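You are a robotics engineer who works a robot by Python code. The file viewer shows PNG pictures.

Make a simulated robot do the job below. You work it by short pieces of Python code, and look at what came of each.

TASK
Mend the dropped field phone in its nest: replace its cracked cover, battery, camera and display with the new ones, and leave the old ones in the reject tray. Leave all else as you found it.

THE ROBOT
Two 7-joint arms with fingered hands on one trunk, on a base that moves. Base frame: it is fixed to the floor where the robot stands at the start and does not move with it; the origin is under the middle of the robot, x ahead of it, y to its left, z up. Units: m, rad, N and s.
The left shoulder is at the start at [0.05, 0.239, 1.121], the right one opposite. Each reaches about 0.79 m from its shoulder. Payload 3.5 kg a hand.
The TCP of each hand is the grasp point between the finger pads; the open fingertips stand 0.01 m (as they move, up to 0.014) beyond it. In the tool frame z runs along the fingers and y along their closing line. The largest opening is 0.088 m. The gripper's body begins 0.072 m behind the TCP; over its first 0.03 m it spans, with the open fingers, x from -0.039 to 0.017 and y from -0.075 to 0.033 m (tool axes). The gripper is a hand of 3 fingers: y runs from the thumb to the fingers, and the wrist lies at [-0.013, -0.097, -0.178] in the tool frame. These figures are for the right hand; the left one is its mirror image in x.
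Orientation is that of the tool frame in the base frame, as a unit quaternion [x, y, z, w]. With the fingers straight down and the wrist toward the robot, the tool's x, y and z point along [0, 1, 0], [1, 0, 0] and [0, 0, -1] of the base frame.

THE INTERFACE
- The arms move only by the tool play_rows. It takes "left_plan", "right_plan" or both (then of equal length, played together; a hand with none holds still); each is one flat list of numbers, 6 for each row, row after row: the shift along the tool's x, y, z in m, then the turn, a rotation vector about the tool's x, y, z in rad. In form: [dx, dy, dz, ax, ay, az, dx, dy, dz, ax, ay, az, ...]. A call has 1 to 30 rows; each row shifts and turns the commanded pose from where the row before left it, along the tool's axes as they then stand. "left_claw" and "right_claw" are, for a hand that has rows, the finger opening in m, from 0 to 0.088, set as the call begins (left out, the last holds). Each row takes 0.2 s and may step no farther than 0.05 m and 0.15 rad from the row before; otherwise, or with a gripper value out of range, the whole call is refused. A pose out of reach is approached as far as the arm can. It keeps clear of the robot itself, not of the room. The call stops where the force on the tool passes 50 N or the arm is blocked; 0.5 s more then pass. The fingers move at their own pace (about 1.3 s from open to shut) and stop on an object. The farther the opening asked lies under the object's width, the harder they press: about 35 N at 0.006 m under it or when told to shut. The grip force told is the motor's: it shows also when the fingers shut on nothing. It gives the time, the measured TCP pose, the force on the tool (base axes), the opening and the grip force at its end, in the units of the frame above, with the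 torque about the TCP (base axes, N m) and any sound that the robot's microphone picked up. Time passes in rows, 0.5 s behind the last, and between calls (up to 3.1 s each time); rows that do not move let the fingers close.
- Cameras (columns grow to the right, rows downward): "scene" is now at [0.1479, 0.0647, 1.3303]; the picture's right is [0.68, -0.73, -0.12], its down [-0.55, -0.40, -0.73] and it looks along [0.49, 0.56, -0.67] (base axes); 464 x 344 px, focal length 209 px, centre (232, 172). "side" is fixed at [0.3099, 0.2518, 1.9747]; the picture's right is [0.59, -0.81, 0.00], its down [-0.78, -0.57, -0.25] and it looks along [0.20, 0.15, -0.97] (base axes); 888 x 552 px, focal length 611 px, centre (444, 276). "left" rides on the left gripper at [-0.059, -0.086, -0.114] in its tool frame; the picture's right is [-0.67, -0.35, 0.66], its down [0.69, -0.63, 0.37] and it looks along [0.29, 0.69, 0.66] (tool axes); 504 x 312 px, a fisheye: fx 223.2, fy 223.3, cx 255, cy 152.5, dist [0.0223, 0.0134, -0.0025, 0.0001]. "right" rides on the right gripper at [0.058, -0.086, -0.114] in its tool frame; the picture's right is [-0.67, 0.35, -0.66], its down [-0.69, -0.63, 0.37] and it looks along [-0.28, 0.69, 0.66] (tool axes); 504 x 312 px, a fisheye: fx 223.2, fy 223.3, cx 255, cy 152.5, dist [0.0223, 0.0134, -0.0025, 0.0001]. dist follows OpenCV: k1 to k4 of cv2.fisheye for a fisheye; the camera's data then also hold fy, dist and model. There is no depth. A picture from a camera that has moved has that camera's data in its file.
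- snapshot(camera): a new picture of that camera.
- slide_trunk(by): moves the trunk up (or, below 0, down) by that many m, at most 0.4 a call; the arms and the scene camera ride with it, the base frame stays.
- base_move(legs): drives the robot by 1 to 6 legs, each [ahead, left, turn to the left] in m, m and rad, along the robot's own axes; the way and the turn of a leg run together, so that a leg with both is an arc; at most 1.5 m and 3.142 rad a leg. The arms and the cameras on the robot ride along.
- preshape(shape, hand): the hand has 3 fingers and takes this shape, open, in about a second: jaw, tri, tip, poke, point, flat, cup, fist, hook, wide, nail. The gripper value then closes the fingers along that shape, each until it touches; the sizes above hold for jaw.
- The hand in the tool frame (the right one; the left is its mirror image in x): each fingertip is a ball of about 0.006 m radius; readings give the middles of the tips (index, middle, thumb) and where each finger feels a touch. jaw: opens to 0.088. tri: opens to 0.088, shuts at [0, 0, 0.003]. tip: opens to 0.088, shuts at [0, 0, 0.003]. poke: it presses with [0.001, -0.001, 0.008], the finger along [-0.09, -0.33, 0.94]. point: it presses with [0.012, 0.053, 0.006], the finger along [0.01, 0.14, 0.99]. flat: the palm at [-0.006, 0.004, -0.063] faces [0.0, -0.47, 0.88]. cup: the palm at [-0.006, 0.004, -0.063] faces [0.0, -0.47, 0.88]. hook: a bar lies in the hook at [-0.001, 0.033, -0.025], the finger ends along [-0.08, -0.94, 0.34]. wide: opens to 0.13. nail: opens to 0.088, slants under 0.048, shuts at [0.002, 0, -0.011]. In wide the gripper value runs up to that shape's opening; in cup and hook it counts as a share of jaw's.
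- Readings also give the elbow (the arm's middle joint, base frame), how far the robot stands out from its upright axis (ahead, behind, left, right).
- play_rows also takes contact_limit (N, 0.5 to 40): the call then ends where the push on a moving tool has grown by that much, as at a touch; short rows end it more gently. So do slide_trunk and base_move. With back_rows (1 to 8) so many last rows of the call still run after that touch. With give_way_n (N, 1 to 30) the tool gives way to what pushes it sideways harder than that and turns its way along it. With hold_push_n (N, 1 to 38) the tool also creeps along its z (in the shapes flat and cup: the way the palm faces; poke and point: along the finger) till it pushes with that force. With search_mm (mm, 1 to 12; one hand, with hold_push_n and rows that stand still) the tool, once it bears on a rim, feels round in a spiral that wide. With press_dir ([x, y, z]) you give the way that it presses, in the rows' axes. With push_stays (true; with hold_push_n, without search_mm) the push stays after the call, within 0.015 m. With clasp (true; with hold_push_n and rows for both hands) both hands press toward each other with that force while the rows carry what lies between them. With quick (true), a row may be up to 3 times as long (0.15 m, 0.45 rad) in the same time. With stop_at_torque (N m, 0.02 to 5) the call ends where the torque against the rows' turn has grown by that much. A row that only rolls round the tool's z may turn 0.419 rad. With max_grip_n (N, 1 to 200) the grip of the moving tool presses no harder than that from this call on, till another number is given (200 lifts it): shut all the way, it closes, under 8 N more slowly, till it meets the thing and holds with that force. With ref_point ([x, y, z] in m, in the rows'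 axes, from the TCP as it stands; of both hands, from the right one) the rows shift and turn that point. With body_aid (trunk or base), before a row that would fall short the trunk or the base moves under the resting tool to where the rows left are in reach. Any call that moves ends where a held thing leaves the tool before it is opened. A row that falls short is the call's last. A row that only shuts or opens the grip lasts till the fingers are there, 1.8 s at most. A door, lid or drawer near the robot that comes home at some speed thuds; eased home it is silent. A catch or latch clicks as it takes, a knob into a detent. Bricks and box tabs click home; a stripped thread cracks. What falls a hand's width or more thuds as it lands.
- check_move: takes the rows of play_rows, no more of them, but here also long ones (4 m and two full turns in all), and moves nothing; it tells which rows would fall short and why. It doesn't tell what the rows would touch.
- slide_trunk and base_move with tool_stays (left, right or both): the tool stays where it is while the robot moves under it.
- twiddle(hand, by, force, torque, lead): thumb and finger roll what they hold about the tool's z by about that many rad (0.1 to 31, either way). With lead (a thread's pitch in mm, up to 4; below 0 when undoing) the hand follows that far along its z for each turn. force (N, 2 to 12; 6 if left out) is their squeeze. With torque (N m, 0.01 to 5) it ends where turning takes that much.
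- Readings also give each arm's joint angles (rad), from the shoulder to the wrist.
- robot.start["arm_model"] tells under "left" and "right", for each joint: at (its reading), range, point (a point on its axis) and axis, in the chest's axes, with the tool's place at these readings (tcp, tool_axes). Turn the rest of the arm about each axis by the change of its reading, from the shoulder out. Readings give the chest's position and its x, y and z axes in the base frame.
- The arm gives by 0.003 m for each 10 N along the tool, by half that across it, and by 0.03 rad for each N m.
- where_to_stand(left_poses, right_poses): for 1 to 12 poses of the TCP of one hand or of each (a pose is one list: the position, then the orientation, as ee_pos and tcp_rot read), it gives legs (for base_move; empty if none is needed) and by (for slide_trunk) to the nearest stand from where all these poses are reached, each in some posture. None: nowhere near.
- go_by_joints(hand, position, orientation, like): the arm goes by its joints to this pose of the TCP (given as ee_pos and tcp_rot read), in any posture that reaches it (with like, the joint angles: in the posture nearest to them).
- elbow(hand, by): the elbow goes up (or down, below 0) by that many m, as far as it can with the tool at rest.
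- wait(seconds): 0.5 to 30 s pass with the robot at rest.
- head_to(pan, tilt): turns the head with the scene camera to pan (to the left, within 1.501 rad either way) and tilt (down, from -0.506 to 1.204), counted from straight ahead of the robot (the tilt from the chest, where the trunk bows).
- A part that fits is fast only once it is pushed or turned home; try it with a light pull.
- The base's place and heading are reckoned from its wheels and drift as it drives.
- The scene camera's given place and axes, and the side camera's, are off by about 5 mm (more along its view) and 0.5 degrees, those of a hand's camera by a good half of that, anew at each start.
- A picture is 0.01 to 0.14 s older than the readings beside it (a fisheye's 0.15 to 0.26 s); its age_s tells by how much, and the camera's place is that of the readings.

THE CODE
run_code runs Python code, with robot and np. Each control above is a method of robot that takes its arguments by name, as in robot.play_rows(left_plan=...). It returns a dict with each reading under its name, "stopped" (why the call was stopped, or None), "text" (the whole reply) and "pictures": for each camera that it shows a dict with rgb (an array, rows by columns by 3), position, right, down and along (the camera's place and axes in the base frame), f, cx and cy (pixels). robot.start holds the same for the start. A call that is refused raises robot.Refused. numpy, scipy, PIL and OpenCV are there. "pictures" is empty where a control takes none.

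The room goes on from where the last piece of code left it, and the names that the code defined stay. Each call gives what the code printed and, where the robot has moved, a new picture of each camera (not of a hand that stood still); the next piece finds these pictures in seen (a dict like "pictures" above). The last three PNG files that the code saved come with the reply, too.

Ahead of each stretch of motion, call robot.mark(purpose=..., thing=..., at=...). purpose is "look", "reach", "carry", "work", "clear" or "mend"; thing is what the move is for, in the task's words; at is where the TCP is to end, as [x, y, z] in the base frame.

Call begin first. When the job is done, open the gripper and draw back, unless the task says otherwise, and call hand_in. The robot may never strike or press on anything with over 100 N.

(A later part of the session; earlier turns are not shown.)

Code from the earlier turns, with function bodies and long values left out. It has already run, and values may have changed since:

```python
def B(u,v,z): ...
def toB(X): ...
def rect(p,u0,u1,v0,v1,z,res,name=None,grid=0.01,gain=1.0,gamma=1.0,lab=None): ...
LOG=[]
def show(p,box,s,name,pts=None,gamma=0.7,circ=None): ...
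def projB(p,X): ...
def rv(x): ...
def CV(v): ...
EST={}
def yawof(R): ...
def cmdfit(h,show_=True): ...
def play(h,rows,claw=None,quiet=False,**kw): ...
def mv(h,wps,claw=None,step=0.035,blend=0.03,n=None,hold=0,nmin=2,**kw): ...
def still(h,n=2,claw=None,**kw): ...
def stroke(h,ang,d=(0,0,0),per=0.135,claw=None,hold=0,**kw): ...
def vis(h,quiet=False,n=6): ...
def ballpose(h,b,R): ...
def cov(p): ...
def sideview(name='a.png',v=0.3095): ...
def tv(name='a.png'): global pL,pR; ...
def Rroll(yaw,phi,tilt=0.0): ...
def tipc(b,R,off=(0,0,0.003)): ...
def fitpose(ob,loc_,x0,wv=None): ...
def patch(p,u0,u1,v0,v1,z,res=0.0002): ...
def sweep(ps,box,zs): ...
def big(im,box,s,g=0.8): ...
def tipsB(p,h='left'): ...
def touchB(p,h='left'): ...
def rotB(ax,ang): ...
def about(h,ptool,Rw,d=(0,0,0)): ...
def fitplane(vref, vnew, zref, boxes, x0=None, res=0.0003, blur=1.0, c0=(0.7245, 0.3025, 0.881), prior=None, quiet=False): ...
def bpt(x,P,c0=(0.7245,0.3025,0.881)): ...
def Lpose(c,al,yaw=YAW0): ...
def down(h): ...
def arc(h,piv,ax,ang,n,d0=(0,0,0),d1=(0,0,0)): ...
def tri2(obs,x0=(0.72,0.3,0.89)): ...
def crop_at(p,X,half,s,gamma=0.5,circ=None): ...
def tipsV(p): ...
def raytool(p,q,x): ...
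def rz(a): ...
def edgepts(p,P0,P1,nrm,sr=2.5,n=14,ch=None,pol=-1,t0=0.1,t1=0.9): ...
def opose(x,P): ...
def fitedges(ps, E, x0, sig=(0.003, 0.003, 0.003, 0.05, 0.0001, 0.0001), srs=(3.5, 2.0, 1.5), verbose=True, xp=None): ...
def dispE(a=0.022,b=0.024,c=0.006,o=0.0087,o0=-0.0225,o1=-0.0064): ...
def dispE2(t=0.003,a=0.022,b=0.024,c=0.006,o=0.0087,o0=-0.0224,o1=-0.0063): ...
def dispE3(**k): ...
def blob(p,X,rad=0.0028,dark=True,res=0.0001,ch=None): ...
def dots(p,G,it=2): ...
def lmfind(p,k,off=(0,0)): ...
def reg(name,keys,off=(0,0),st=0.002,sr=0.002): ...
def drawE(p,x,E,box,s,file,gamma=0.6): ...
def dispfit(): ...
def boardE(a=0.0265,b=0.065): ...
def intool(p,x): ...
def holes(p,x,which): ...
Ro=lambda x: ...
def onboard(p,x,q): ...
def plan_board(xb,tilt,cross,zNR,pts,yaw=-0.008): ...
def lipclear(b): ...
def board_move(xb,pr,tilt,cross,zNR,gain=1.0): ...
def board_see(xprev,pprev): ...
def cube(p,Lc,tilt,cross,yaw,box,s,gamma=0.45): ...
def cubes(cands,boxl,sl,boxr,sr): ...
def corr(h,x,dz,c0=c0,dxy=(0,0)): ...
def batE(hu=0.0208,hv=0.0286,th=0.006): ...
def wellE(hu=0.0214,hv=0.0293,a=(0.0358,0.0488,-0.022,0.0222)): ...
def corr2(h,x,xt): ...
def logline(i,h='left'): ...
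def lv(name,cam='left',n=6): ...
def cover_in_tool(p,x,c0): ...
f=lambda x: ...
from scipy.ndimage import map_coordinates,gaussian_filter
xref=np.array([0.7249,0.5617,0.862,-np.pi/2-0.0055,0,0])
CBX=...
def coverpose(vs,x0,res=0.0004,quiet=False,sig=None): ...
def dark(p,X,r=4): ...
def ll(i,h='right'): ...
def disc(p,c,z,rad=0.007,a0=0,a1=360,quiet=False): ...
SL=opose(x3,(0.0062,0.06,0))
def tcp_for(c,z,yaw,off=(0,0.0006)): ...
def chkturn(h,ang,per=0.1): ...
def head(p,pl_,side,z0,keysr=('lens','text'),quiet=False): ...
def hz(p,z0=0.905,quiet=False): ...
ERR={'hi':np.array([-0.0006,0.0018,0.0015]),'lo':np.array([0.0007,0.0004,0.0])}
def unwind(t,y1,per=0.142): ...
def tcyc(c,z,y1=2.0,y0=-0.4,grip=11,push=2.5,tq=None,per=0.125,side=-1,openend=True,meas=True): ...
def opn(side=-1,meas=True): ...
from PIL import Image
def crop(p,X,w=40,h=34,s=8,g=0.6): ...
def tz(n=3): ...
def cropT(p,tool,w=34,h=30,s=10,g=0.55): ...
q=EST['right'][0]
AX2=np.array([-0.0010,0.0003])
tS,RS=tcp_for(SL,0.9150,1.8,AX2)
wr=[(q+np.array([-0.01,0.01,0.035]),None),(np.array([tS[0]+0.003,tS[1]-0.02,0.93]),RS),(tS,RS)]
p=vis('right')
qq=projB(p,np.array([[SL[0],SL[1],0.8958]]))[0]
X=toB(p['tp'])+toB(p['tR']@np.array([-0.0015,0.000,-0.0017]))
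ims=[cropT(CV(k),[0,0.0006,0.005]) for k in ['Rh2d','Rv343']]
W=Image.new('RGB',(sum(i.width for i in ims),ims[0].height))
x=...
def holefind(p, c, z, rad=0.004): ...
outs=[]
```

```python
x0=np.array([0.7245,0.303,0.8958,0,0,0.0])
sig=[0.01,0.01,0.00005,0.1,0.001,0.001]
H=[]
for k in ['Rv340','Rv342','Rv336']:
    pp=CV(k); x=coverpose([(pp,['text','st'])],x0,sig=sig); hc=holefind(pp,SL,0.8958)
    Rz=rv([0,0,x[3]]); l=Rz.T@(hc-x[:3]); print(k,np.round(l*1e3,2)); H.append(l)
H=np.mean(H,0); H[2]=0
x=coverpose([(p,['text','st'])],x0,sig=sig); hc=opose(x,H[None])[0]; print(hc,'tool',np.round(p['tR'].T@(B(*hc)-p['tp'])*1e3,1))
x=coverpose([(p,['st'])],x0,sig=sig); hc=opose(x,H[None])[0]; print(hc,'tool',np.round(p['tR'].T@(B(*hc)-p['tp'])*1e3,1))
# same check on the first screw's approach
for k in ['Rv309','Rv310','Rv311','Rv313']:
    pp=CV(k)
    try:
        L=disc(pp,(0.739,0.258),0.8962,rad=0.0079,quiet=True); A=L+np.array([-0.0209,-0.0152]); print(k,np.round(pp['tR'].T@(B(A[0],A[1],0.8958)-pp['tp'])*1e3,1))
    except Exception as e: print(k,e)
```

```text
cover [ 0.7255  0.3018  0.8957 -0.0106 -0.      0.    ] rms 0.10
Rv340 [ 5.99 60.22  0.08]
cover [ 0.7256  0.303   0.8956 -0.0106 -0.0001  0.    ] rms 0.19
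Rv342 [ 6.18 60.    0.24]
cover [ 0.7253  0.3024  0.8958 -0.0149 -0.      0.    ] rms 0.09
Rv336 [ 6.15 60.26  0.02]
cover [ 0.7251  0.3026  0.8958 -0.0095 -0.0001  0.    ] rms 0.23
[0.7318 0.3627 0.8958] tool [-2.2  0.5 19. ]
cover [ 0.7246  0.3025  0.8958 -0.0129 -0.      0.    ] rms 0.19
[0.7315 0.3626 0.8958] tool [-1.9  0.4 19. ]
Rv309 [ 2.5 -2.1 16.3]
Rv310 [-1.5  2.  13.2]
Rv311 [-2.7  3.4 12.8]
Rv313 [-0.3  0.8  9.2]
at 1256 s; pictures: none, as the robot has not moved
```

```python
q,R=EST['right']
robot.mark(purpose='carry',thing='second cover screw',at=B(q[0],q[1],0.905).tolist())
rows=np.array([[0,0,d,0,0,0] for d in (0.002,0.002,0.001,0.001,0.001,0.001,0.001,0.001)])
r=play('right',rows,0.0,max_grip_n=10,contact_limit=2.5); cmdfit('right')
p=vis('right')
x=coverpose([(p,['text','st'])],x0,sig=sig); hc=opose(x,H[None])[0]; print(hc,'tool',np.round(p['tR'].T@(B(*hc)-p['tp'])*1e3,1))
X=toB(p['tp'])+toB(p['tR']@np.array([-0.0019,0.000,-0.0017])); c=disc(p,X,X[2],rad=0.0069)
cropT(p,[0,0.0006,0.005]).save('a.png')
```

```text
t=1258.5 r B=[0.7295 0.3617 0.9059] w=0.0071 gf=6.8 F=[-0.5 -1.2 -1.5] T=[0.02 0.   0.  ]
    right_touch: [[0.0045, 0.0044, 0.0035], [-0.0052, 0.0061, 0.0041], [-0.0005, -0.0064, 0.0016]] tips [[0.0084, 0.0057, 0.0036], [-0.0076, 0.0097, 0.0039], [0.0006, -0.0108, 0.0021]]
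 cmd right [0.73   0.362  0.9052] yaw 1.7992 z [ 0.      0.0001 -1.    ] rms 0.25
Rv344 n [40, 7, 0, 23] res [0.01, -0.02, 0.0] dv [0.16 0.41 0.48] [-0.   0.  -1.2] TCP [0.7301 0.3615 0.9066] yaw 1.7965 z [-0.0026  0.0043 -1.    ]
   err vs cmd [ 0.  -0.5  1.4]
cover [ 0.7251  0.3025  0.8958 -0.0085 -0.0001  0.    ] rms 0.27
[0.7317 0.3626 0.8958] tool [-1.8  0.7 10.9]
disc [0.7318 0.3615] n 33 res 0.32 r 6.68 tool [-1.7 -0.3 -1.7]
at 1259 s; pictures: scene, right, side, a.png
```

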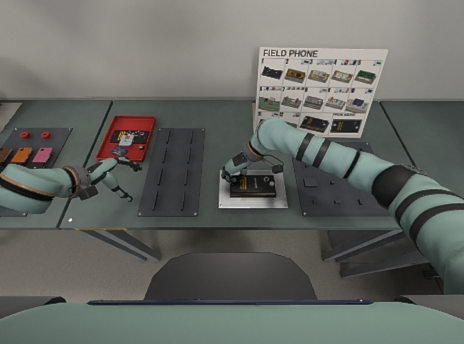

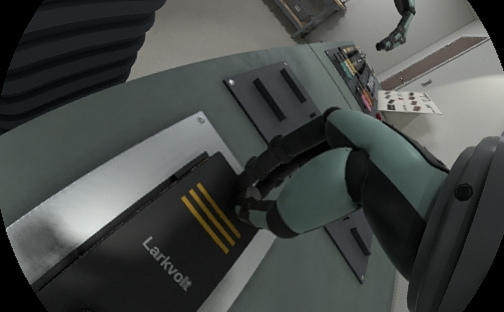

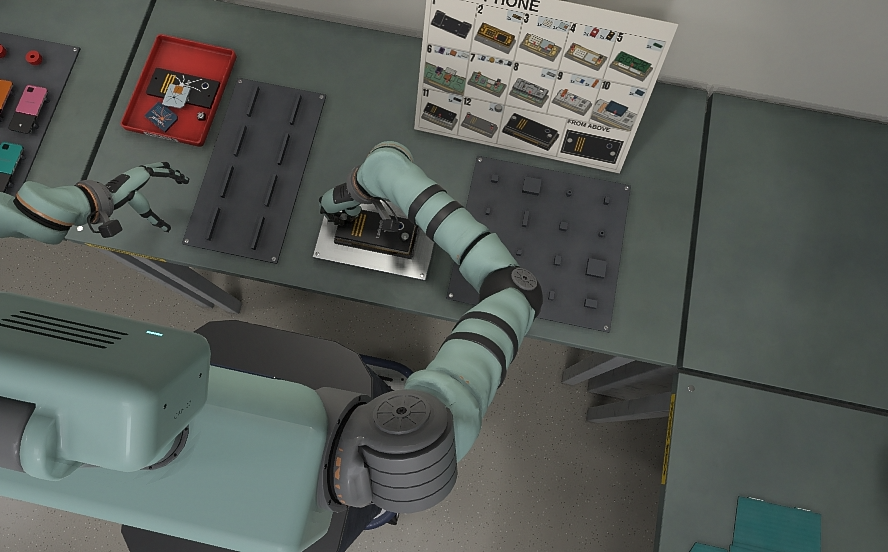

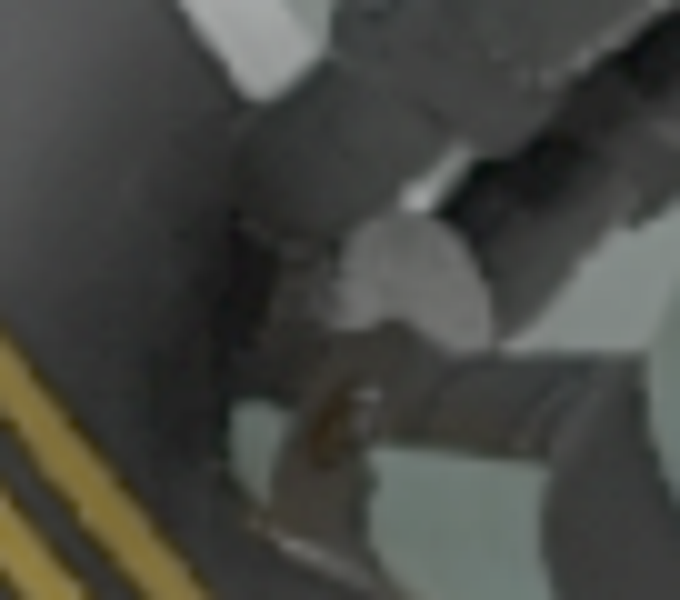

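```python
robot.mark(purpose='work',thing='left cover screw',at=B(q[0],q[1],0.9045).tolist())
r=still('right',5,hold_push_n=3,max_grip_n=10)
p=vis('right')
x=coverpose([(p,['text','st'])],x0,sig=sig); hc=opose(x,H[None])[0]; print(hc,'tool',np.round(p['tR'].T@(B(*hc)-p['tp'])*1e3,1))
X=toB(p['tp'])+toB(p['tR']@np.array([-0.0019,0.000,-0.0017])); c=disc(p,X,X[2],rad=0.0069)
cropT(p,[0,0.0006,0.005]).save('a.png')
```

```text
t=1259.7 r B=[0.7293 0.363  0.9043] w=0.0063 gf=10.0 F=[-1.1 -0.4  3.2] T=[ 0.06 -0.02  0.01] meanF=[-0.5 -0.   2.2]
    right_touch: [[0.0032, 0.0033, 0.0037], [-0.0046, 0.0055, 0.0042], [-0.0011, -0.0062, 0.0022]] tips [[0.0075, 0.0067, 0.0031], [-0.0068, 0.009, 0.003], [0.0003, -0.0103, 0.0022]]
 cmd right [0.7301 0.3617 0.9034] yaw 1.7991 z [-0.      0.0006 -1.    ] rms 0.28
Rv345 n [40, 7, 0, 23] res [0.03, 0.0, 0.0] dv [ 0.24  0.   -0.03] [-0.2 -0.1 -0.8] TCP [0.7296 0.3623 0.905 ] yaw 1.7971 z [-0.0025  0.0046 -1.    ]
   err vs cmd [-0.5  0.6  1.6]
cover [ 0.7251  0.3027  0.8958 -0.0093 -0.0001  0.    ] rms 0.27
[0.7318 0.3628 0.8958] tool [-2.3 -0.   9.2]
disc [0.7315 0.3626] n 34 res 0.35 r 6.85 tool [-1.9 -0.2 -1.7]
at 1260 s; pictures: scene, side, a.png
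```

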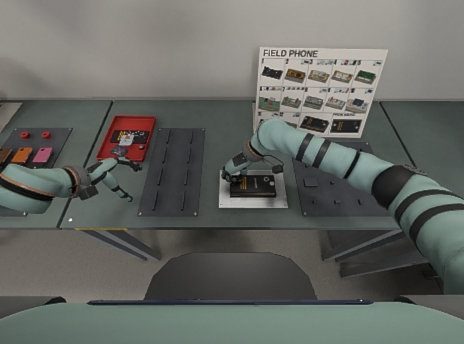

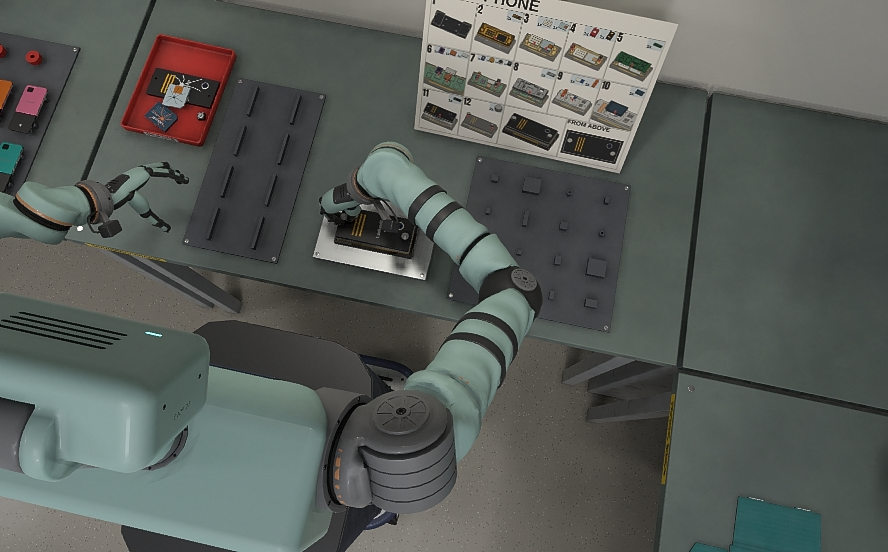

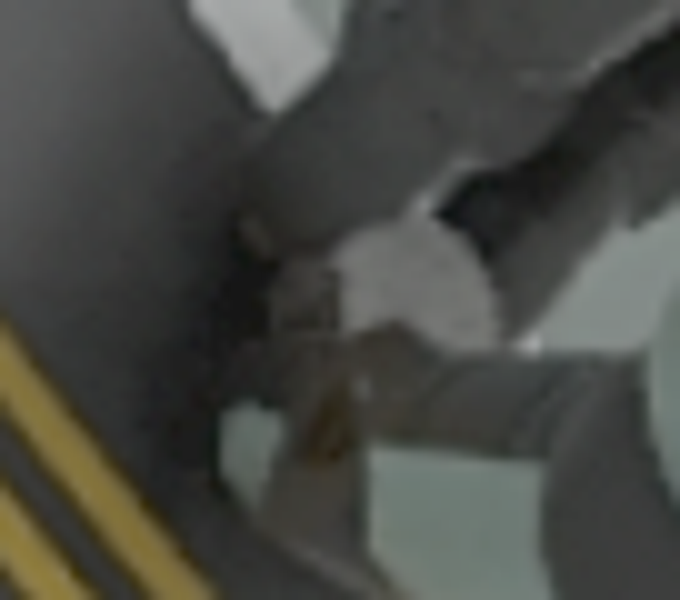

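```python
chkturn('right',-2.2)
for k in ['Rv%d'%i for i in range(22,45)]:
    try:
        pp=CV(k); t=toB(pp['tp'])
        if np.linalg.norm(t[:2]-SL[:2])<0.02: print(k,np.round(t,4),'%.2f'%yawof(pp['tR']),'vis-reading',np.round((t-toB(pp['ee']))*1e3,1))
    except Exception as e: pass
r=stroke('right',-2.2,d=(-0.0006,0.0003,0),per=0.125,hold=2,hold_push_n=3,max_grip_n=10,ref_point=[-0.0017,0,0])
p=vis('right')
X=toB(p['tp'])+toB(p['tR']@np.array([-0.0015,0.000,-0.0017])); c=disc(p,X,X[2],rad=0.0069)
cropT(p,[0,0.0006,0.005]).save('a.png')
```

```text
every row is in reach
Rv22 [0.7327 0.3661 0.9149] -0.20 vis-reading [0.  1.8 1. ]
Rv23 [0.7331 0.3643 0.9145] -0.20 vis-reading [0.5 0.3 0.4]
Rv24 [0.7321 0.3626 0.9054] -0.20 vis-reading [ 1.4 -0.2 -1. ]
Rv25 [0.7319 0.3611 0.9043] -0.20 vis-reading [1.  0.5 0.4]
Rv26 [0.7343 0.3651 0.9057] 0.69 vis-reading [ 0.7  0.1 -0.7]
Rv27 [0.7326 0.362  0.9063] -0.01 vis-reading [-0.  -0.2 -0. ]
Rv28 [0.7299 0.364  0.9043] 0.44 vis-reading [ 0.6 -0.   0.7]
Rv29 [0.7303 0.3612 0.9055] 1.99 vis-reading [-0.6  0.1 -0.7]
Rv30 [0.7325 0.3617 0.9053] -0.35 vis-reading [ 0.6  0.7 -0.2]
Rv31 [0.7326 0.3623 0.9067] -0.70 vis-reading [ 1.8  1.5 -0.8]
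Rv32 [0.7318 0.3637 0.9063] -0.70 vis-reading [ 0.5 -1.7  1. ]
Rv33 [0.7323 0.3637 0.9063] -0.70 vis-reading [0.7 0.  0.8]
Rv34 [0.7326 0.3624 0.9065] -0.70 vis-reading [-0.4  0.6  0.9]
Rv35 [0.7315 0.3637 0.9053] -0.70 vis-reading [ 1.8 -0.5  0. ]
Rv36 [0.7322 0.3636 0.9063] -0.70 vis-reading [ 1.  -0.8  0.6]
Rv37 [0.7327 0.3639 0.9068] -0.70 vis-reading [ 0.9 -0.   0.4]
Rv38 [0.7328 0.3641 0.9063] -0.70 vis-reading [ 0.4 -1.4 -0.6]
Rv39 [0.7311 0.3627 0.9086] 1.80 vis-reading [0.2 0.  0.6]
Rv40 [0.7307 0.3635 0.9114] 1.80 vis-reading [-0.1 -0.5 -1.4]
t=1264.4 r B=[0.7329 0.3646 0.9052] w=0.0051 gf=10.2 F=[-0.8  0.   1.8] T=[ 0.02 -0.03 -0.01] meanF=[0.1 1.5 3.4]
    right_touch: [[0.0039, 0.004, 0.0051], [-0.0063, 0.0057, 0.0036], [-0.0007, -0.0064, 0.0028]] tips [[0.0071, 0.0054, 0.0027], [-0.0085, 0.0087, 0.0032], [0.0003, -0.0103, 0.0022]]
 cmd right [0.7322 0.3639 0.9043] yaw -0.4005 z [-0.0001  0.0006 -1.    ] rms 0.23
Rv346 n [50, 17, 15, 50] res [-0.02, 0.02, -0.01, -0.05] dv [-0.28 -0.43 -0.13] [ 0.8 -0.6 -0.7] TCP [0.7329 0.364  0.9048] yaw -0.3976 z [-0.0014  0.0009 -1.    ]
   err vs cmd [0.7 0.1 0.5]
disc [0.7317 0.362 ] n 30 res 0.30 r 6.90 tool [-2.3 -0.3 -1.7]
at 1264 s; pictures: scene, right, side, a.png
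```

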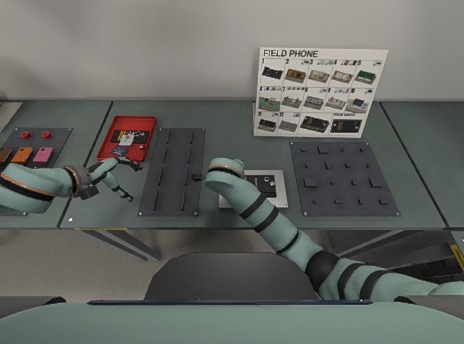

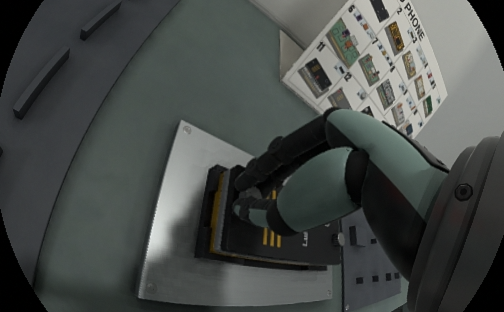

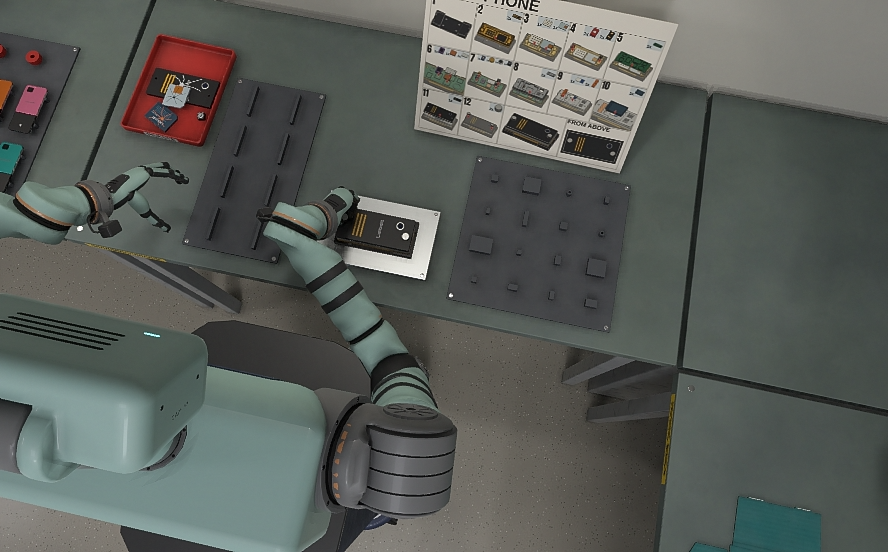

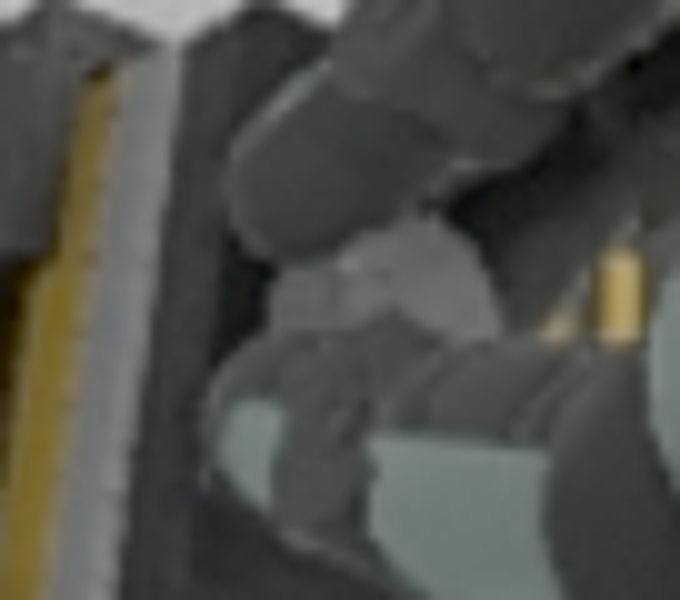

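```python
def hzl(p,z0=0.905):
    x=coverpose([(p,['text','st'])],x0,sig=sig,quiet=True); A=opose(x,H[None])[0][:2]
    c=disc(p,A,z0,rad=0.0069,quiet=True)
    cam=toB(p['position']); X=np.r_[c,z0]; d=(X-cam)/(X[2]-cam[2]); t=(A-c)@d[:2]/(d[:2]@d[:2]); res=c+t*d[:2]-A
    print(p.get('name'),'yaw %.2f'%yawof(p['tR']),'axis',np.round(A,4),'head top z %.4f'%(z0+t),'res',np.round(res*1e3,2)); return A,z0+t
p=opn(side=1,meas=False)
cropT(p,[0,0.0006,0.005]).save('a.png')
print([l for l in LOG[-1]['text'].split('\n') if 'joints allow' in l])
for a in (2.4,2.7,2.9,3.1,-0.3,-0.5): print(a,end=' '); chkturn('right',a,per=0.14)
for k in ['Rv29','Rv39']:
    pp=CV(k); pp['name']=k; hzl(pp)
```

```text
t=1266.1 r B=[0.733  0.3635 0.907 ] w=0.0242 gf=0.1 F=[-0.7 -0.  -0.1] T=[ 0.04 -0.02  0.  ]
  end TCP [0.7332 0.3637 0.9064] err [ 0.8 -0.1 -0.2]
["right joints allow a turn about the tool's z of: [0.0, -5.76]"]
2.4 every row is in reach
2.7 every row is in reach
2.9 every row is in reach
3.1 every row is in reach
-0.3 every row is in reach
-0.5 every row is in reach
Rv29 yaw 1.99 axis [0.7317 0.3631] head top z 0.9032 res [ 2.35 -0.55]
Rv39 yaw 1.80 axis [0.7313 0.3629] head top z 0.9068 res [ 1.6 -0.7]
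at 1266 s; pictures: scene, right, side, a.png
```

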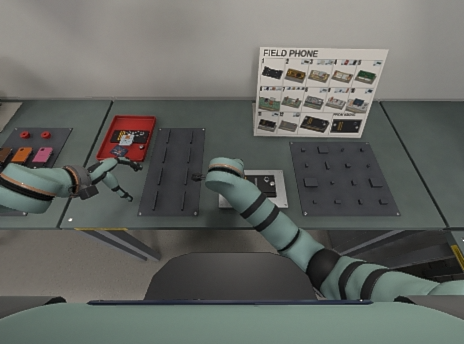

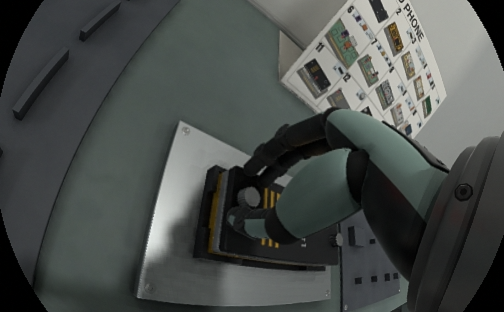

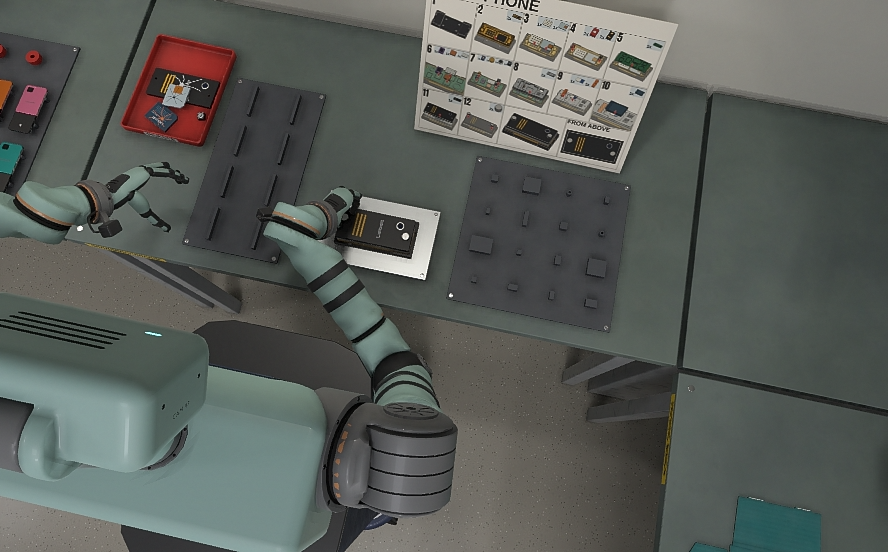

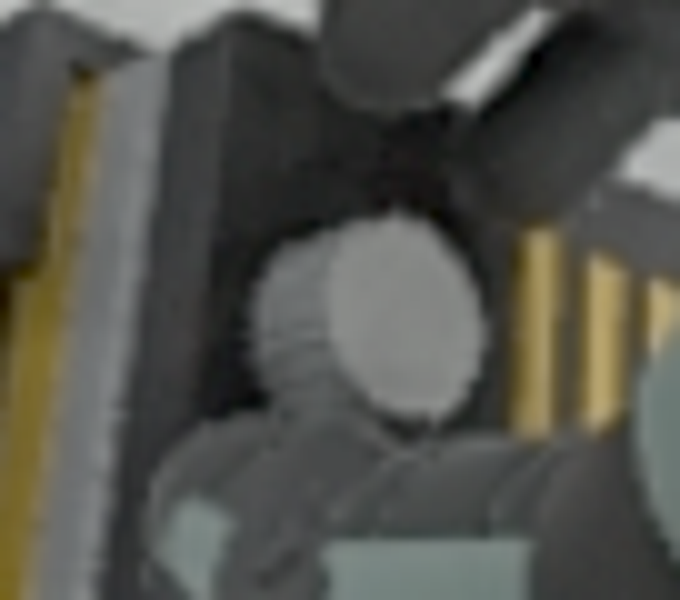

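```python
def tcyc(c,z,y1=2.0,y0=-0.4,grip=11,push=2.5,tq=None,per=0.125,side=-1,openend=True,meas=True):
    t,R=tcp_for(c,z,y1,(0,0.0005))
    for k in range(2):
        r=unwind(t-ERR['hi'],y1)
        if not r['stopped']: break
        print('  stop:',r['stopped'])
        if 'left the tool' not in str(r['stopped']): return r
    if 'out of reach' in r['text']: print(r['text'][-700:]); cmdfit('right'); r['stopped']='reach'; return r
    p=vis('right',quiet=True); e=t-toB(p['tp'])
    print('  arrive off',np.round(-e*1e3,1),'yaw %.2f'%yawof(p['tR']))
    if np.abs(e).max()>0.004: r['stopped']='off'; return r
    ERR['hi']=0.5*ERR['hi']+0.5*p['err']
    if side>0:
        try: hzl(p)
        except Exception as ex: print(ex)
    r=mv('right',(EST['right'][0]+e*(np.abs(e)>0.0006)*0.7,None),n=1,hold=2,claw=0.0,max_grip_n=7,quiet=True)
    if r['stopped']: print('  stop:',r['stopped']); return r
    cmdfit('right',False)
    t0,_=tcp_for(c,z,y0,(0,0.0005)); d=t0-ERR['lo']-EST['right'][0]; d[2]=0
    kw=dict(max_grip_n=grip,hold_push_n=push)
    if tq: kw['stop_at_torque']=tq
    r=stroke('right',y0-y1,d=d,per=per,hold=2,**kw)
    if openend and not r['stopped']: opn(side,meas and side<0)
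    return r
SLa=np.array([0.7317,0.3627])
ERR['hi']=np.array([-0.0003,0.0002,0.0005]); ERR['lo']=np.array([0.0008,0,0])
robot.mark(purpose='work',thing='left cover screw',at=B(SLa[0],SLa[1],0.906).tolist())
r=tcyc(SLa,0.9063,y1=2.4,y0=-0.7,side=1,tq=0.1)
print(ERR,r['stopped'])
```

```text
t=1270.9 r B=[0.7321 0.3611 0.905 ] w=0.0223 gf=0.0 F=[-0.6  0.3  1.6] T=[-0.   -0.01 -0.01] meanF=[-0.   0.3  1.6]
  arrive off [-0.2 -0.6 -1.2] yaw 2.40
Rv348 yaw 2.40 axis [0.7314 0.3619] head top z 0.9064 res [0.25 0.06]
t=1272.0 r B=[0.7326 0.3641 0.9053] w=0.0067 gf=5.4 F=[-2.   1.1 -0.3] T=[ 0.04 -0.04 -0.01] meanF=[-0.2  0.6  1. ]
t=1277.9 r B=[0.7311 0.3618 0.9054] w=0.0065 gf=11.4 F=[-0.3 -1.2  1.1] T=[-0.02 -0.04 -0.02]
    right_touch: [[0.0063, 0.0054, 0.0053], [-0.0048, 0.0041, 0.0026], [-0.0007, -0.0069, 0.0021]] tips [[0.0076, 0.0076, 0.0047], [-0.0082, 0.007, 0.0033], [0.0, -0.0106, 0.0028]]
  > stops so far: 1
  > stopped in row 27 (right hand): the arm was blocked (hand on something outside); the commanded pose is now the measured one
 cmd right [0.731  0.3627 0.905 ] yaw -0.6282 z [ 0.0037  0.0016 -1.    ] rms 0.25
{'hi': array([-0.0004, -0.0001, -0.0001]), 'lo': array([0.0008, 0.    , 0.    ])} stopped in row 27 (right hand): the arm was blocked (hand on something outside); the commanded pose is now the measured one
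at 1278 s; pictures: scene, right, side
```

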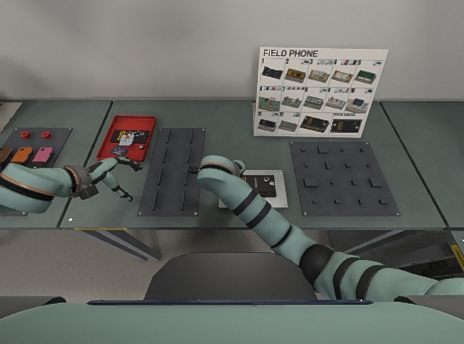

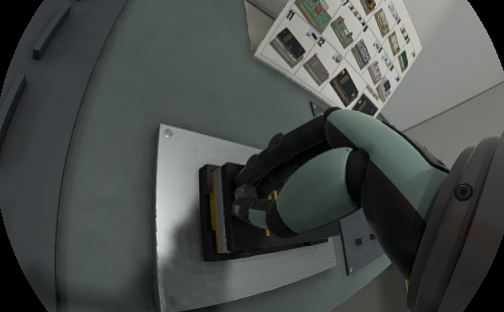

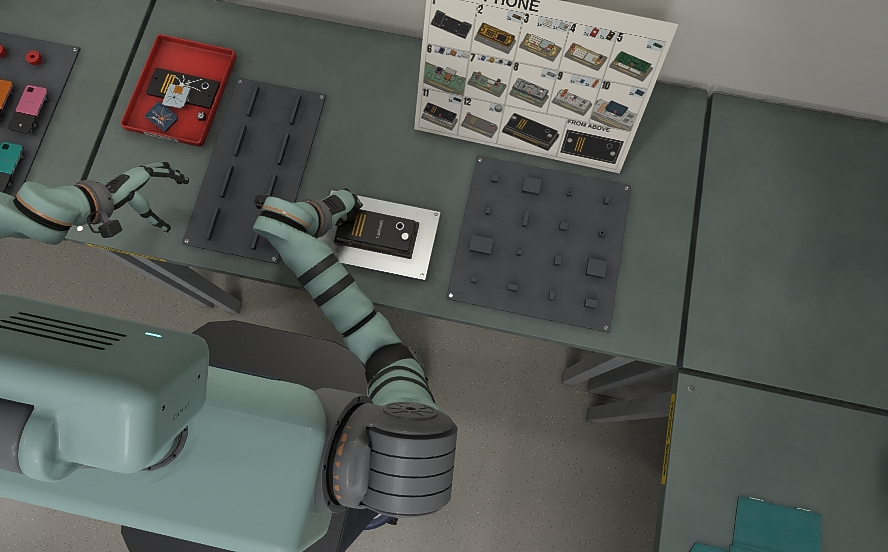

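```python
print(LOG[-1]['right_joint angles'])
opn(1,False)
for k in range(2):
    r=tcyc(SLa,0.9063,y1=2.4,y0=-0.4,side=1,tq=0.1)
    if r['stopped']: break
print(ERR,r['stopped'])
```

```text
[0.354, -0.115, -0.728, 1.59, 0.274, -2.224, 2.114]
t=1279.6 r B=[0.7315 0.3623 0.9066] w=0.0242 gf=0.0 F=[-0.6 -0.3 -0.7] T=[-0.01 -0.01  0.03]
  end TCP [0.7314 0.3619 0.9056] err [ 0.5 -0.8 -0.7]
t=1284.8 r B=[0.7334 0.3623 0.9066] w=0.0242 gf=0.0 F=[-0.4  0.3  0.4] T=[ 0.02  0.01 -0.02] meanF=[0.3 0.  0.2]
  arrive off [ 0.8  0.5 -0.3] yaw 2.40
Rv350 yaw 2.40 axis [0.7313 0.3628] head top z 0.9061 res [0.06 0.01]
t=1286.3 r B=[0.7331 0.3624 0.9065] w=0.0067 gf=4.9 F=[0.7 0.4 0. ] T=[-0.01  0.   -0.05] meanF=[0.4 0.6 0.4]
t=1291.8 r B=[0.73   0.3606 0.9052] w=0.0050 gf=10.8 F=[-4. -5.  2.] T=[-0.    0.07  0.05] meanF=[-3.7 -5.5  2.8]
    right_touch: [[0.0046, 0.007, 0.0029], [-0.0037, 0.0044, 0.0037], [0.0006, -0.0072, 0.0045]] tips [[0.0067, 0.01, 0.0026], [-0.0074, 0.0065, 0.0029], [-0.0004, -0.0102, 0.0019]]
  > stops so far: 1
 cmd right [0.7305 0.3635 0.9043] yaw -0.4010 z [-0.     -0.0001 -1.    ] rms 0.26
t=1293.4 r B=[0.7292 0.3632 0.9067] w=0.0232 gf=0.1 F=[ 0.5  0.3 -0.4] T=[-0.02 -0.02  0.03]
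  end TCP [0.7312 0.3627 0.906 ] err [ 0.8 -0.6 -0.6]
t=1298.2 r B=[0.7324 0.3633 0.9054] w=0.0227 gf=0.2 F=[-0.6  0.9 -0.4] T=[-0.01  0.01  0.03] meanF=[ 0.2 -0.4 -0.7]
  arrive off [-0.2  1.2 -0.7] yaw 2.40
Rv352 yaw 2.40 axis [0.7313 0.3625] head top z 0.9060 res [-0.06 -0.01]
t=1299.7 r B=[0.7331 0.3622 0.9058] w=0.0078 gf=7.5 F=[ 0.6 -0.1 -0.4] T=[-0.02 -0.01 -0.04] meanF=[-0.3  0.   0.4]
t=1305.1 r B=[0.7307 0.3634 0.9054] w=0.0068 gf=10.8 F=[-1.  -1.3  2.4] T=[ 0.01 -0.02  0.05] meanF=[-1.1 -1.9  2.4]
    right_touch: [[0.0051, 0.0059, 0.0049], [-0.0048, 0.0052, 0.0034], [-0.0009, -0.006, 0.002]] tips [[0.0073, 0.0077, 0.0025], [-0.0073, 0.0081, 0.0033], [-0.0002, -0.0102, 0.0022]]
  > stops so far: 1
 cmd right [0.7303 0.3641 0.9041] yaw -0.4035 z [-0.0002 -0.0001 -1.    ] rms 0.21
t=1306.8 r B=[0.7304 0.3645 0.9067] w=0.0220 gf=0.0 F=[ 0.8  0.2 -0.1] T=[-0.03  0.03  0.01]
  end TCP [0.7316 0.3638 0.9061] err [ 1.4 -0.1 -0.3]
{'hi': array([-0.0001,  0.0008, -0.0006]), 'lo': array([0.0008, 0.    , 0.    ])} None
at 1307 s; pictures: scene, right, side
```

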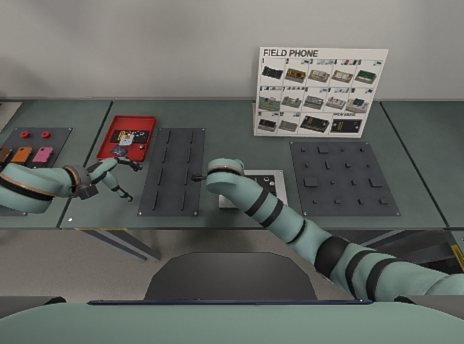

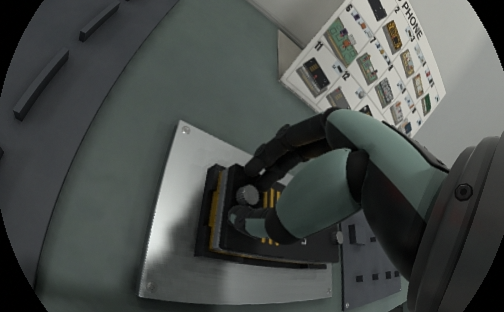

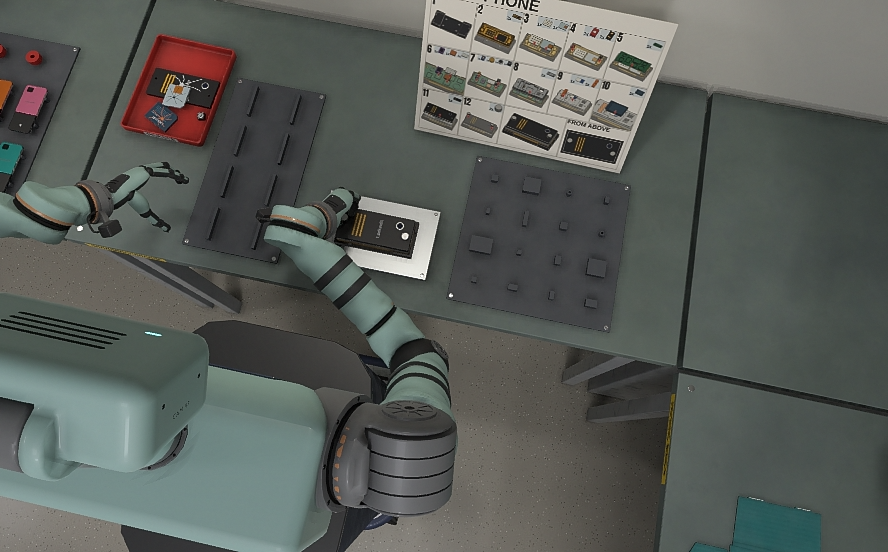

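```python
ERR['lo']=np.array([0.0012,0.0006,0]); SLa=np.array([0.7315,0.3626])
for k in range(3):
    r=tcyc(SLa,0.9060,y1=2.4,y0=-0.4,side=1,tq=0.1)
    if r['stopped']: break
print(ERR,r['stopped'])
```

```text
t=1311.8 r B=[0.7337 0.3605 0.9076] w=0.0229 gf=0.1 F=[ 0.2 -1.1 -0.3] T=[-0.03  0.03 -0.03] meanF=[-0.  -0.2 -0. ]
  arrive off [ 0.3 -0.6  1.2] yaw 2.40
Rv354 yaw 2.40 axis [0.7313 0.3626] head top z 0.9058 res [0.37 0.08]
t=1313.5 r B=[0.7327 0.3617 0.9066] w=0.0101 gf=4.8 F=[-0.2 -0.4 -0.7] T=[ 0.02 -0.01  0.  ] meanF=[-0.6  0.3  0.3]
t=1318.9 r B=[0.7304 0.3613 0.9047] w=0.0083 gf=10.8 F=[0.4 0.  1.2] T=[-0.   -0.05  0.01] meanF=[-0.3  0.4  2.7]
    right_touch: [[0.0053, 0.0061, 0.003], [-0.0039, 0.0047, 0.003], [0.0012, -0.006, 0.002]] tips [[0.0069, 0.009, 0.0023], [-0.0069, 0.0081, 0.0028], [0.0012, -0.0101, 0.0025]]
  > stops so far: 1
 cmd right [0.7299 0.3621 0.9038] yaw -0.4019 z [ 0.0002 -0.0001 -1.    ] rms 0.22
t=1320.6 r B=[0.7297 0.3631 0.9064] w=0.0212 gf=0.0 F=[ 0.2 -0.4  0.1] T=[ 0.01 -0.    0.01]
  end TCP [0.7308 0.3624 0.9061] err [ 1.   0.3 -0.4]
t=1325.4 r B=[0.7329 0.3618 0.9057] w=0.0213 gf=0.0 F=[ 0.9 -0.1 -0.3] T=[-0.02  0.02  0.  ] meanF=[ 0.2  0.3 -0.3]
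  arrive off [-0.2  0.1  0. ] yaw 2.40
Rv356 yaw 2.40 axis [0.7311 0.3625] head top z 0.9054 res [0.65 0.14]
t=1326.8 r B=[0.7332 0.3616 0.9056] w=0.0060 gf=4.7 F=[-0.1 -0.6  0.2] T=[ 0.02 -0.03  0.01] meanF=[-0.1  0.1  0.1]
t=1332.3 r B=[0.7295 0.3614 0.9044] w=0.0059 gf=10.3 F=[ 1.2 -1.5  2.9] T=[-0.05 -0.02  0.03] meanF=[ 1.2 -1.5  2.1]
    right_touch: [[0.0041, 0.0067, 0.0039], [-0.0054, 0.0061, 0.0063], [0.0014, -0.0057, 0.0032]] tips [[0.0081, 0.009, 0.0026], [-0.0073, 0.0079, 0.003], [0.0011, -0.0102, 0.0018]]
  > stops so far: 1
 cmd right [0.7294 0.3624 0.9042] yaw -0.4013 z [-0.0002 -0.     -1.    ] rms 0.19
t=1334.0 r B=[0.7316 0.3625 0.9064] w=0.0228 gf=0.0 F=[ 1.3  0.5 -0.5] T=[ 0.   -0.02  0.01]
  end TCP [0.7315 0.362  0.9063] err [ 2.1 -0.2 -0.1]
t=1338.8 r B=[0.7317 0.3632 0.907 ] w=0.0214 gf=0.0 F=[ 0.4 -0.6 -0.3] T=[ 0.01 -0.02 -0.02] meanF=[-0.1  0.1 -0.2]
  arrive off [-0.6  0.8  0.3] yaw 2.40
Rv358 yaw 2.40 axis [0.731  0.3628] head top z 0.9052 res [0.36 0.08]
t=1340.4 r B=[0.7314 0.3609 0.9049] w=0.0079 gf=4.6 F=[-0. -1.  0.] T=[-0.01  0.   -0.01] meanF=[-1.1 -0.4  0.2]
t=1345.8 r B=[0.7298 0.3625 0.9048] w=0.0057 gf=11.1 F=[0.7 1.6 3.7] T=[ 0.02 -0.04  0.05] meanF=[1.2 1.4 3. ]
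    right_touch: [[0.0053, 0.0061, 0.0051], [-0.0046, 0.0062, 0.0045], [0.0008, -0.006, 0.002]] tips [[0.0078, 0.0074, 0.0036], [-0.0074, 0.0093, 0.003], [0.0012, -0.0096, 0.0017]]
  > stops so far: 1
 cmd right [0.7299 0.3625 0.9042] yaw -0.4000 z [ 0.0006 -0.0005 -1.    ] rms 0.26
t=1347.3 r B=[0.73   0.3621 0.9055] w=0.0231 gf=0.1 F=[-0.3  0.3  0. ] T=[-0.    0.02  0.01]
  end TCP [0.7309 0.3617 0.9049] err [ 1.2 -0.9 -1.6]
{'hi': array([-0.0003,  0.0009,  0.0001]), 'lo': array([0.0012, 0.0006, 0.    ])} None
at 1347 s; pictures: scene, side
```

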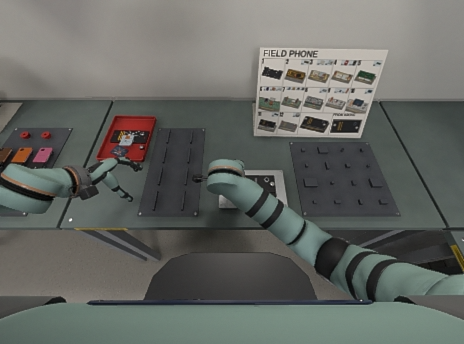

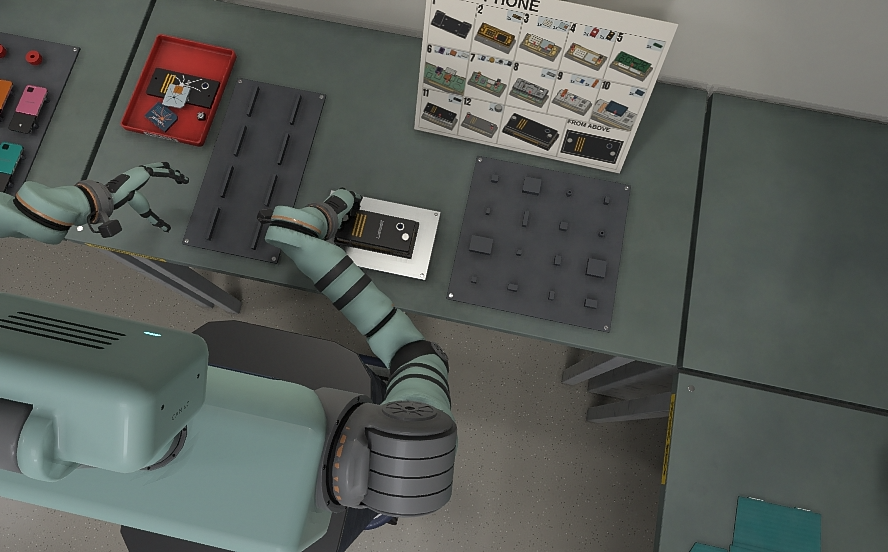

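```python
ERR['lo']=np.array([0.0009,0.0003,0])
for k in range(3):
    r=tcyc(SLa,0.9057,y1=2.4,y0=-0.4,side=1,tq=0.08,grip=15,push=3,per=0.11)
    if r['stopped']: break
print(ERR,r['stopped'])
if r['stopped'] and 'torque' in r['stopped']: tz(2)
```

```text
t=1352.1 r B=[0.7338 0.3635 0.9064] w=0.0230 gf=0.0 F=[ 0.5 -0.3  0.2] T=[-0.01 -0.03 -0.05] meanF=[ 0.2 -0.1 -0.1]
  arrive off [-0.6  0.6  0.4] yaw 2.40
Rv360 yaw 2.40 axis [0.7298 0.3624] head top z 0.9051 res [0.07 0.02]
t=1353.8 r B=[0.7324 0.3623 0.9068] w=0.0079 gf=6.5 F=[-1.2  2.  -0.3] T=[-0.02  0.01  0.  ] meanF=[-0.2  1.5  0.4]
t=1360.1 r B=[0.7311 0.3614 0.9037] w=0.0062 gf=11.8 F=[-1.1 -1.5  1.6] T=[-0.1   0.03  0.01] meanF=[-0.4  0.1  2.2]
    right_touch: [[0.0062, 0.0054, 0.0026], [-0.0063, 0.0051, 0.0074], [-0.0004, -0.0061, 0.0021]] tips [[0.0074, 0.0093, 0.0027], [-0.008, 0.0076, 0.0033], [-0.0006, -0.0097, 0.0032]]
  > stops so far: 1
 cmd right [0.7303 0.3627 0.9041] yaw -0.4007 z [-0. -0. -1.] rms 0.24
t=1361.8 r B=[0.7322 0.3629 0.9065] w=0.0236 gf=0.1 F=[ 0.9 -0.4 -0.4] T=[-0.   -0.03  0.02]
  end TCP [0.731  0.3626 0.9063] err [ 0.8 -0.1 -0.1]
t=1366.7 r B=[0.733  0.362  0.9071] w=0.0228 gf=0.0 F=[ 0.2 -0.8 -0.9] T=[ 0.01  0.01 -0.03] meanF=[ 0.2  0.1 -0.2]
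  arrive off [ 0.2 -0.5  0.2] yaw 2.40
Rv362 yaw 2.40 axis [0.7314 0.3625] head top z 0.9052 res [0.16 0.04]
t=1368.5 r B=[0.7329 0.3607 0.9055] w=0.0085 gf=5.0 F=[-2.1 -0.  -0.4] T=[0.   0.01 0.03] meanF=[-0.9  0.4  0. ]
t=1374.5 r B=[0.7301 0.3629 0.9046] w=0.0062 gf=15.4 F=[ 2.3 -2.   3.5] T=[-0.07 -0.05  0.03] meanF=[ 2.9 -2.1  3.5]
    right_touch: [[0.0054, 0.0061, 0.0035], [-0.0038, 0.006, 0.0076], [0.0019, -0.0065, 0.0021]] tips [[0.0074, 0.0081, 0.0028], [-0.0072, 0.0087, 0.0031], [0.0002, -0.0102, 0.0018]]
  > stops so far: 1
 cmd right [0.7294 0.3633 0.9035] yaw -0.4016 z [-0.0006 -0.0004 -1.    ] rms 0.29
t=1376.2 r B=[0.729  0.3625 0.9066] w=0.0245 gf=0.1 F=[ 0.6 -0.5  0. ] T=[ 0.02 -0.01  0.05]
  end TCP [0.7303 0.3628 0.9062] err [ 0.7 -0.5 -0.1]
t=1381.2 r B=[0.7312 0.3619 0.9058] w=0.0224 gf=0.0 F=[-0.7  0.6  0.3] T=[ 0.02 -0.04  0.02] meanF=[ 0.  -0.2 -0.2]
  arrive off [-0.4 -1.2 -0.2] yaw 2.40
Rv364 yaw 2.40 axis [0.7311 0.3626] head top z 0.9049 res [0.43 0.09]
t=1382.5 r B=[0.7322 0.3626 0.9061] w=0.0060 gf=7.0 F=[-1.9  0.6  3. ] T=[0.02 0.05 0.02] meanF=[-1.1  1.1  2.2]
t=1386.5 r B=[0.7298 0.3635 0.9054] w=0.0043 gf=15.2 F=[-2.4  1.3  2. ] T=[ 0.04 -0.01  0.09]
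    right_touch: [[0.005, 0.0038, 0.0035], [-0.0061, 0.006, 0.0054], [-0.0023, -0.0072, 0.0015]] tips [[0.0069, 0.0053, 0.0029], [-0.0076, 0.0092, 0.0033], [-0.0022, -0.0102, 0.0021]]
  > stops so far: 1
  > stopped in row 16 (right hand): the torque grew by the amount asked; the commanded pose is now the measured one
 cmd right [0.7303 0.3627 0.9051] yaw 0.8795 z [-0.0007  0.0063 -1.    ] rms 0.21
{'hi': array([-0.0007,  0.0003,  0.0004]), 'lo': array([0.0009, 0.0003, 0.    ])} stopped in row 16 (right hand): the torque grew by the amount asked; the commanded pose is now the measured one
  Tz [0.09 0.12 0.07] mean [ 0.036 -0.016  0.093] w 0.0046 tips [[0.0061, 0.0054, 0.0048], [-0.0072, 0.0097, 0.0031], [-0.0019, -0.0104, 0.0023]]
at 1387 s; pictures: scene, right, side
```

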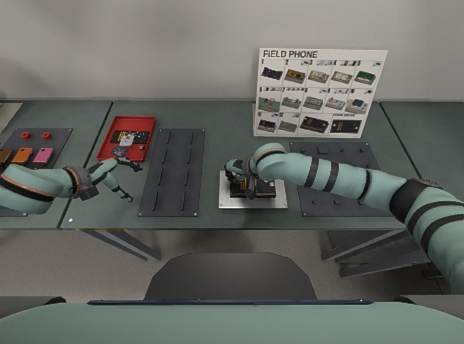

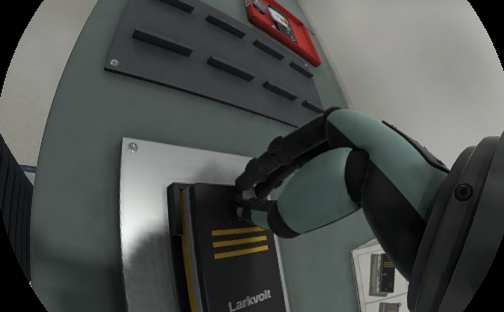

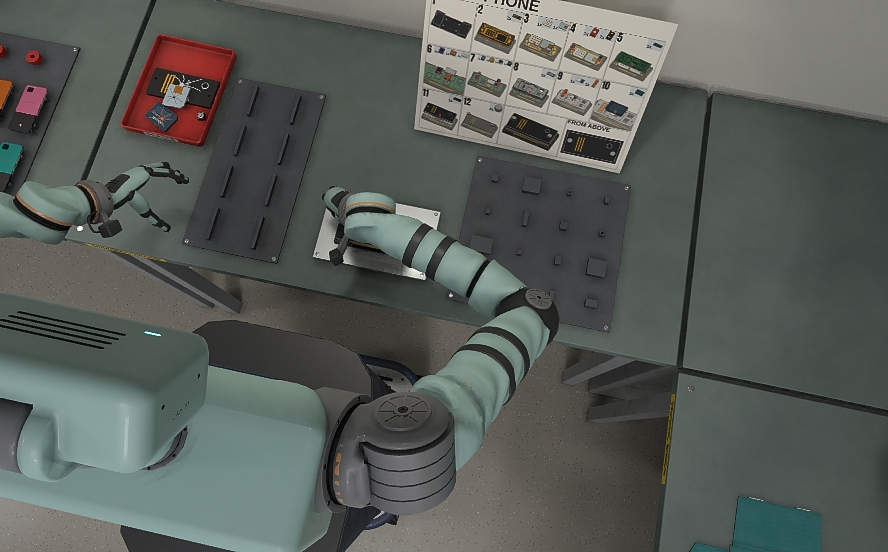

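```python
r=stroke('right',-0.4,per=0.05,hold=1,max_grip_n=18,hold_push_n=3,stop_at_torque=0.04)
print(r['stopped']); tz(3)
```

```text
t=1389.8 r B=[0.7302 0.3638 0.9043] w=0.0010 gf=18.3 F=[3.9 5.7 5.6] T=[-0.01 -0.04  0.03]
    right_touch: [-, [-0.0057, 0.0031, 0.0042], -] tips [[0.0109, 0.0051, 0.0039], [-0.0089, 0.0059, 0.0038], [0.0099, -0.0007, -0.0007]]
  > stops so far: 1
 cmd right [0.7302 0.3628 0.903 ] yaw 0.4803 z [-0.0008  0.006  -1.    ] rms 0.23
None
  Tz [0.03 0.04 0.   0.03] mean [ 0.    -0.03   0.025] w 0.001 tips [[0.0109, 0.0051, 0.0039], [-0.0089, 0.0059, 0.0038], [0.0099, -0.0007, -0.0007]]
at 1391 s; pictures: scene, right, side
```

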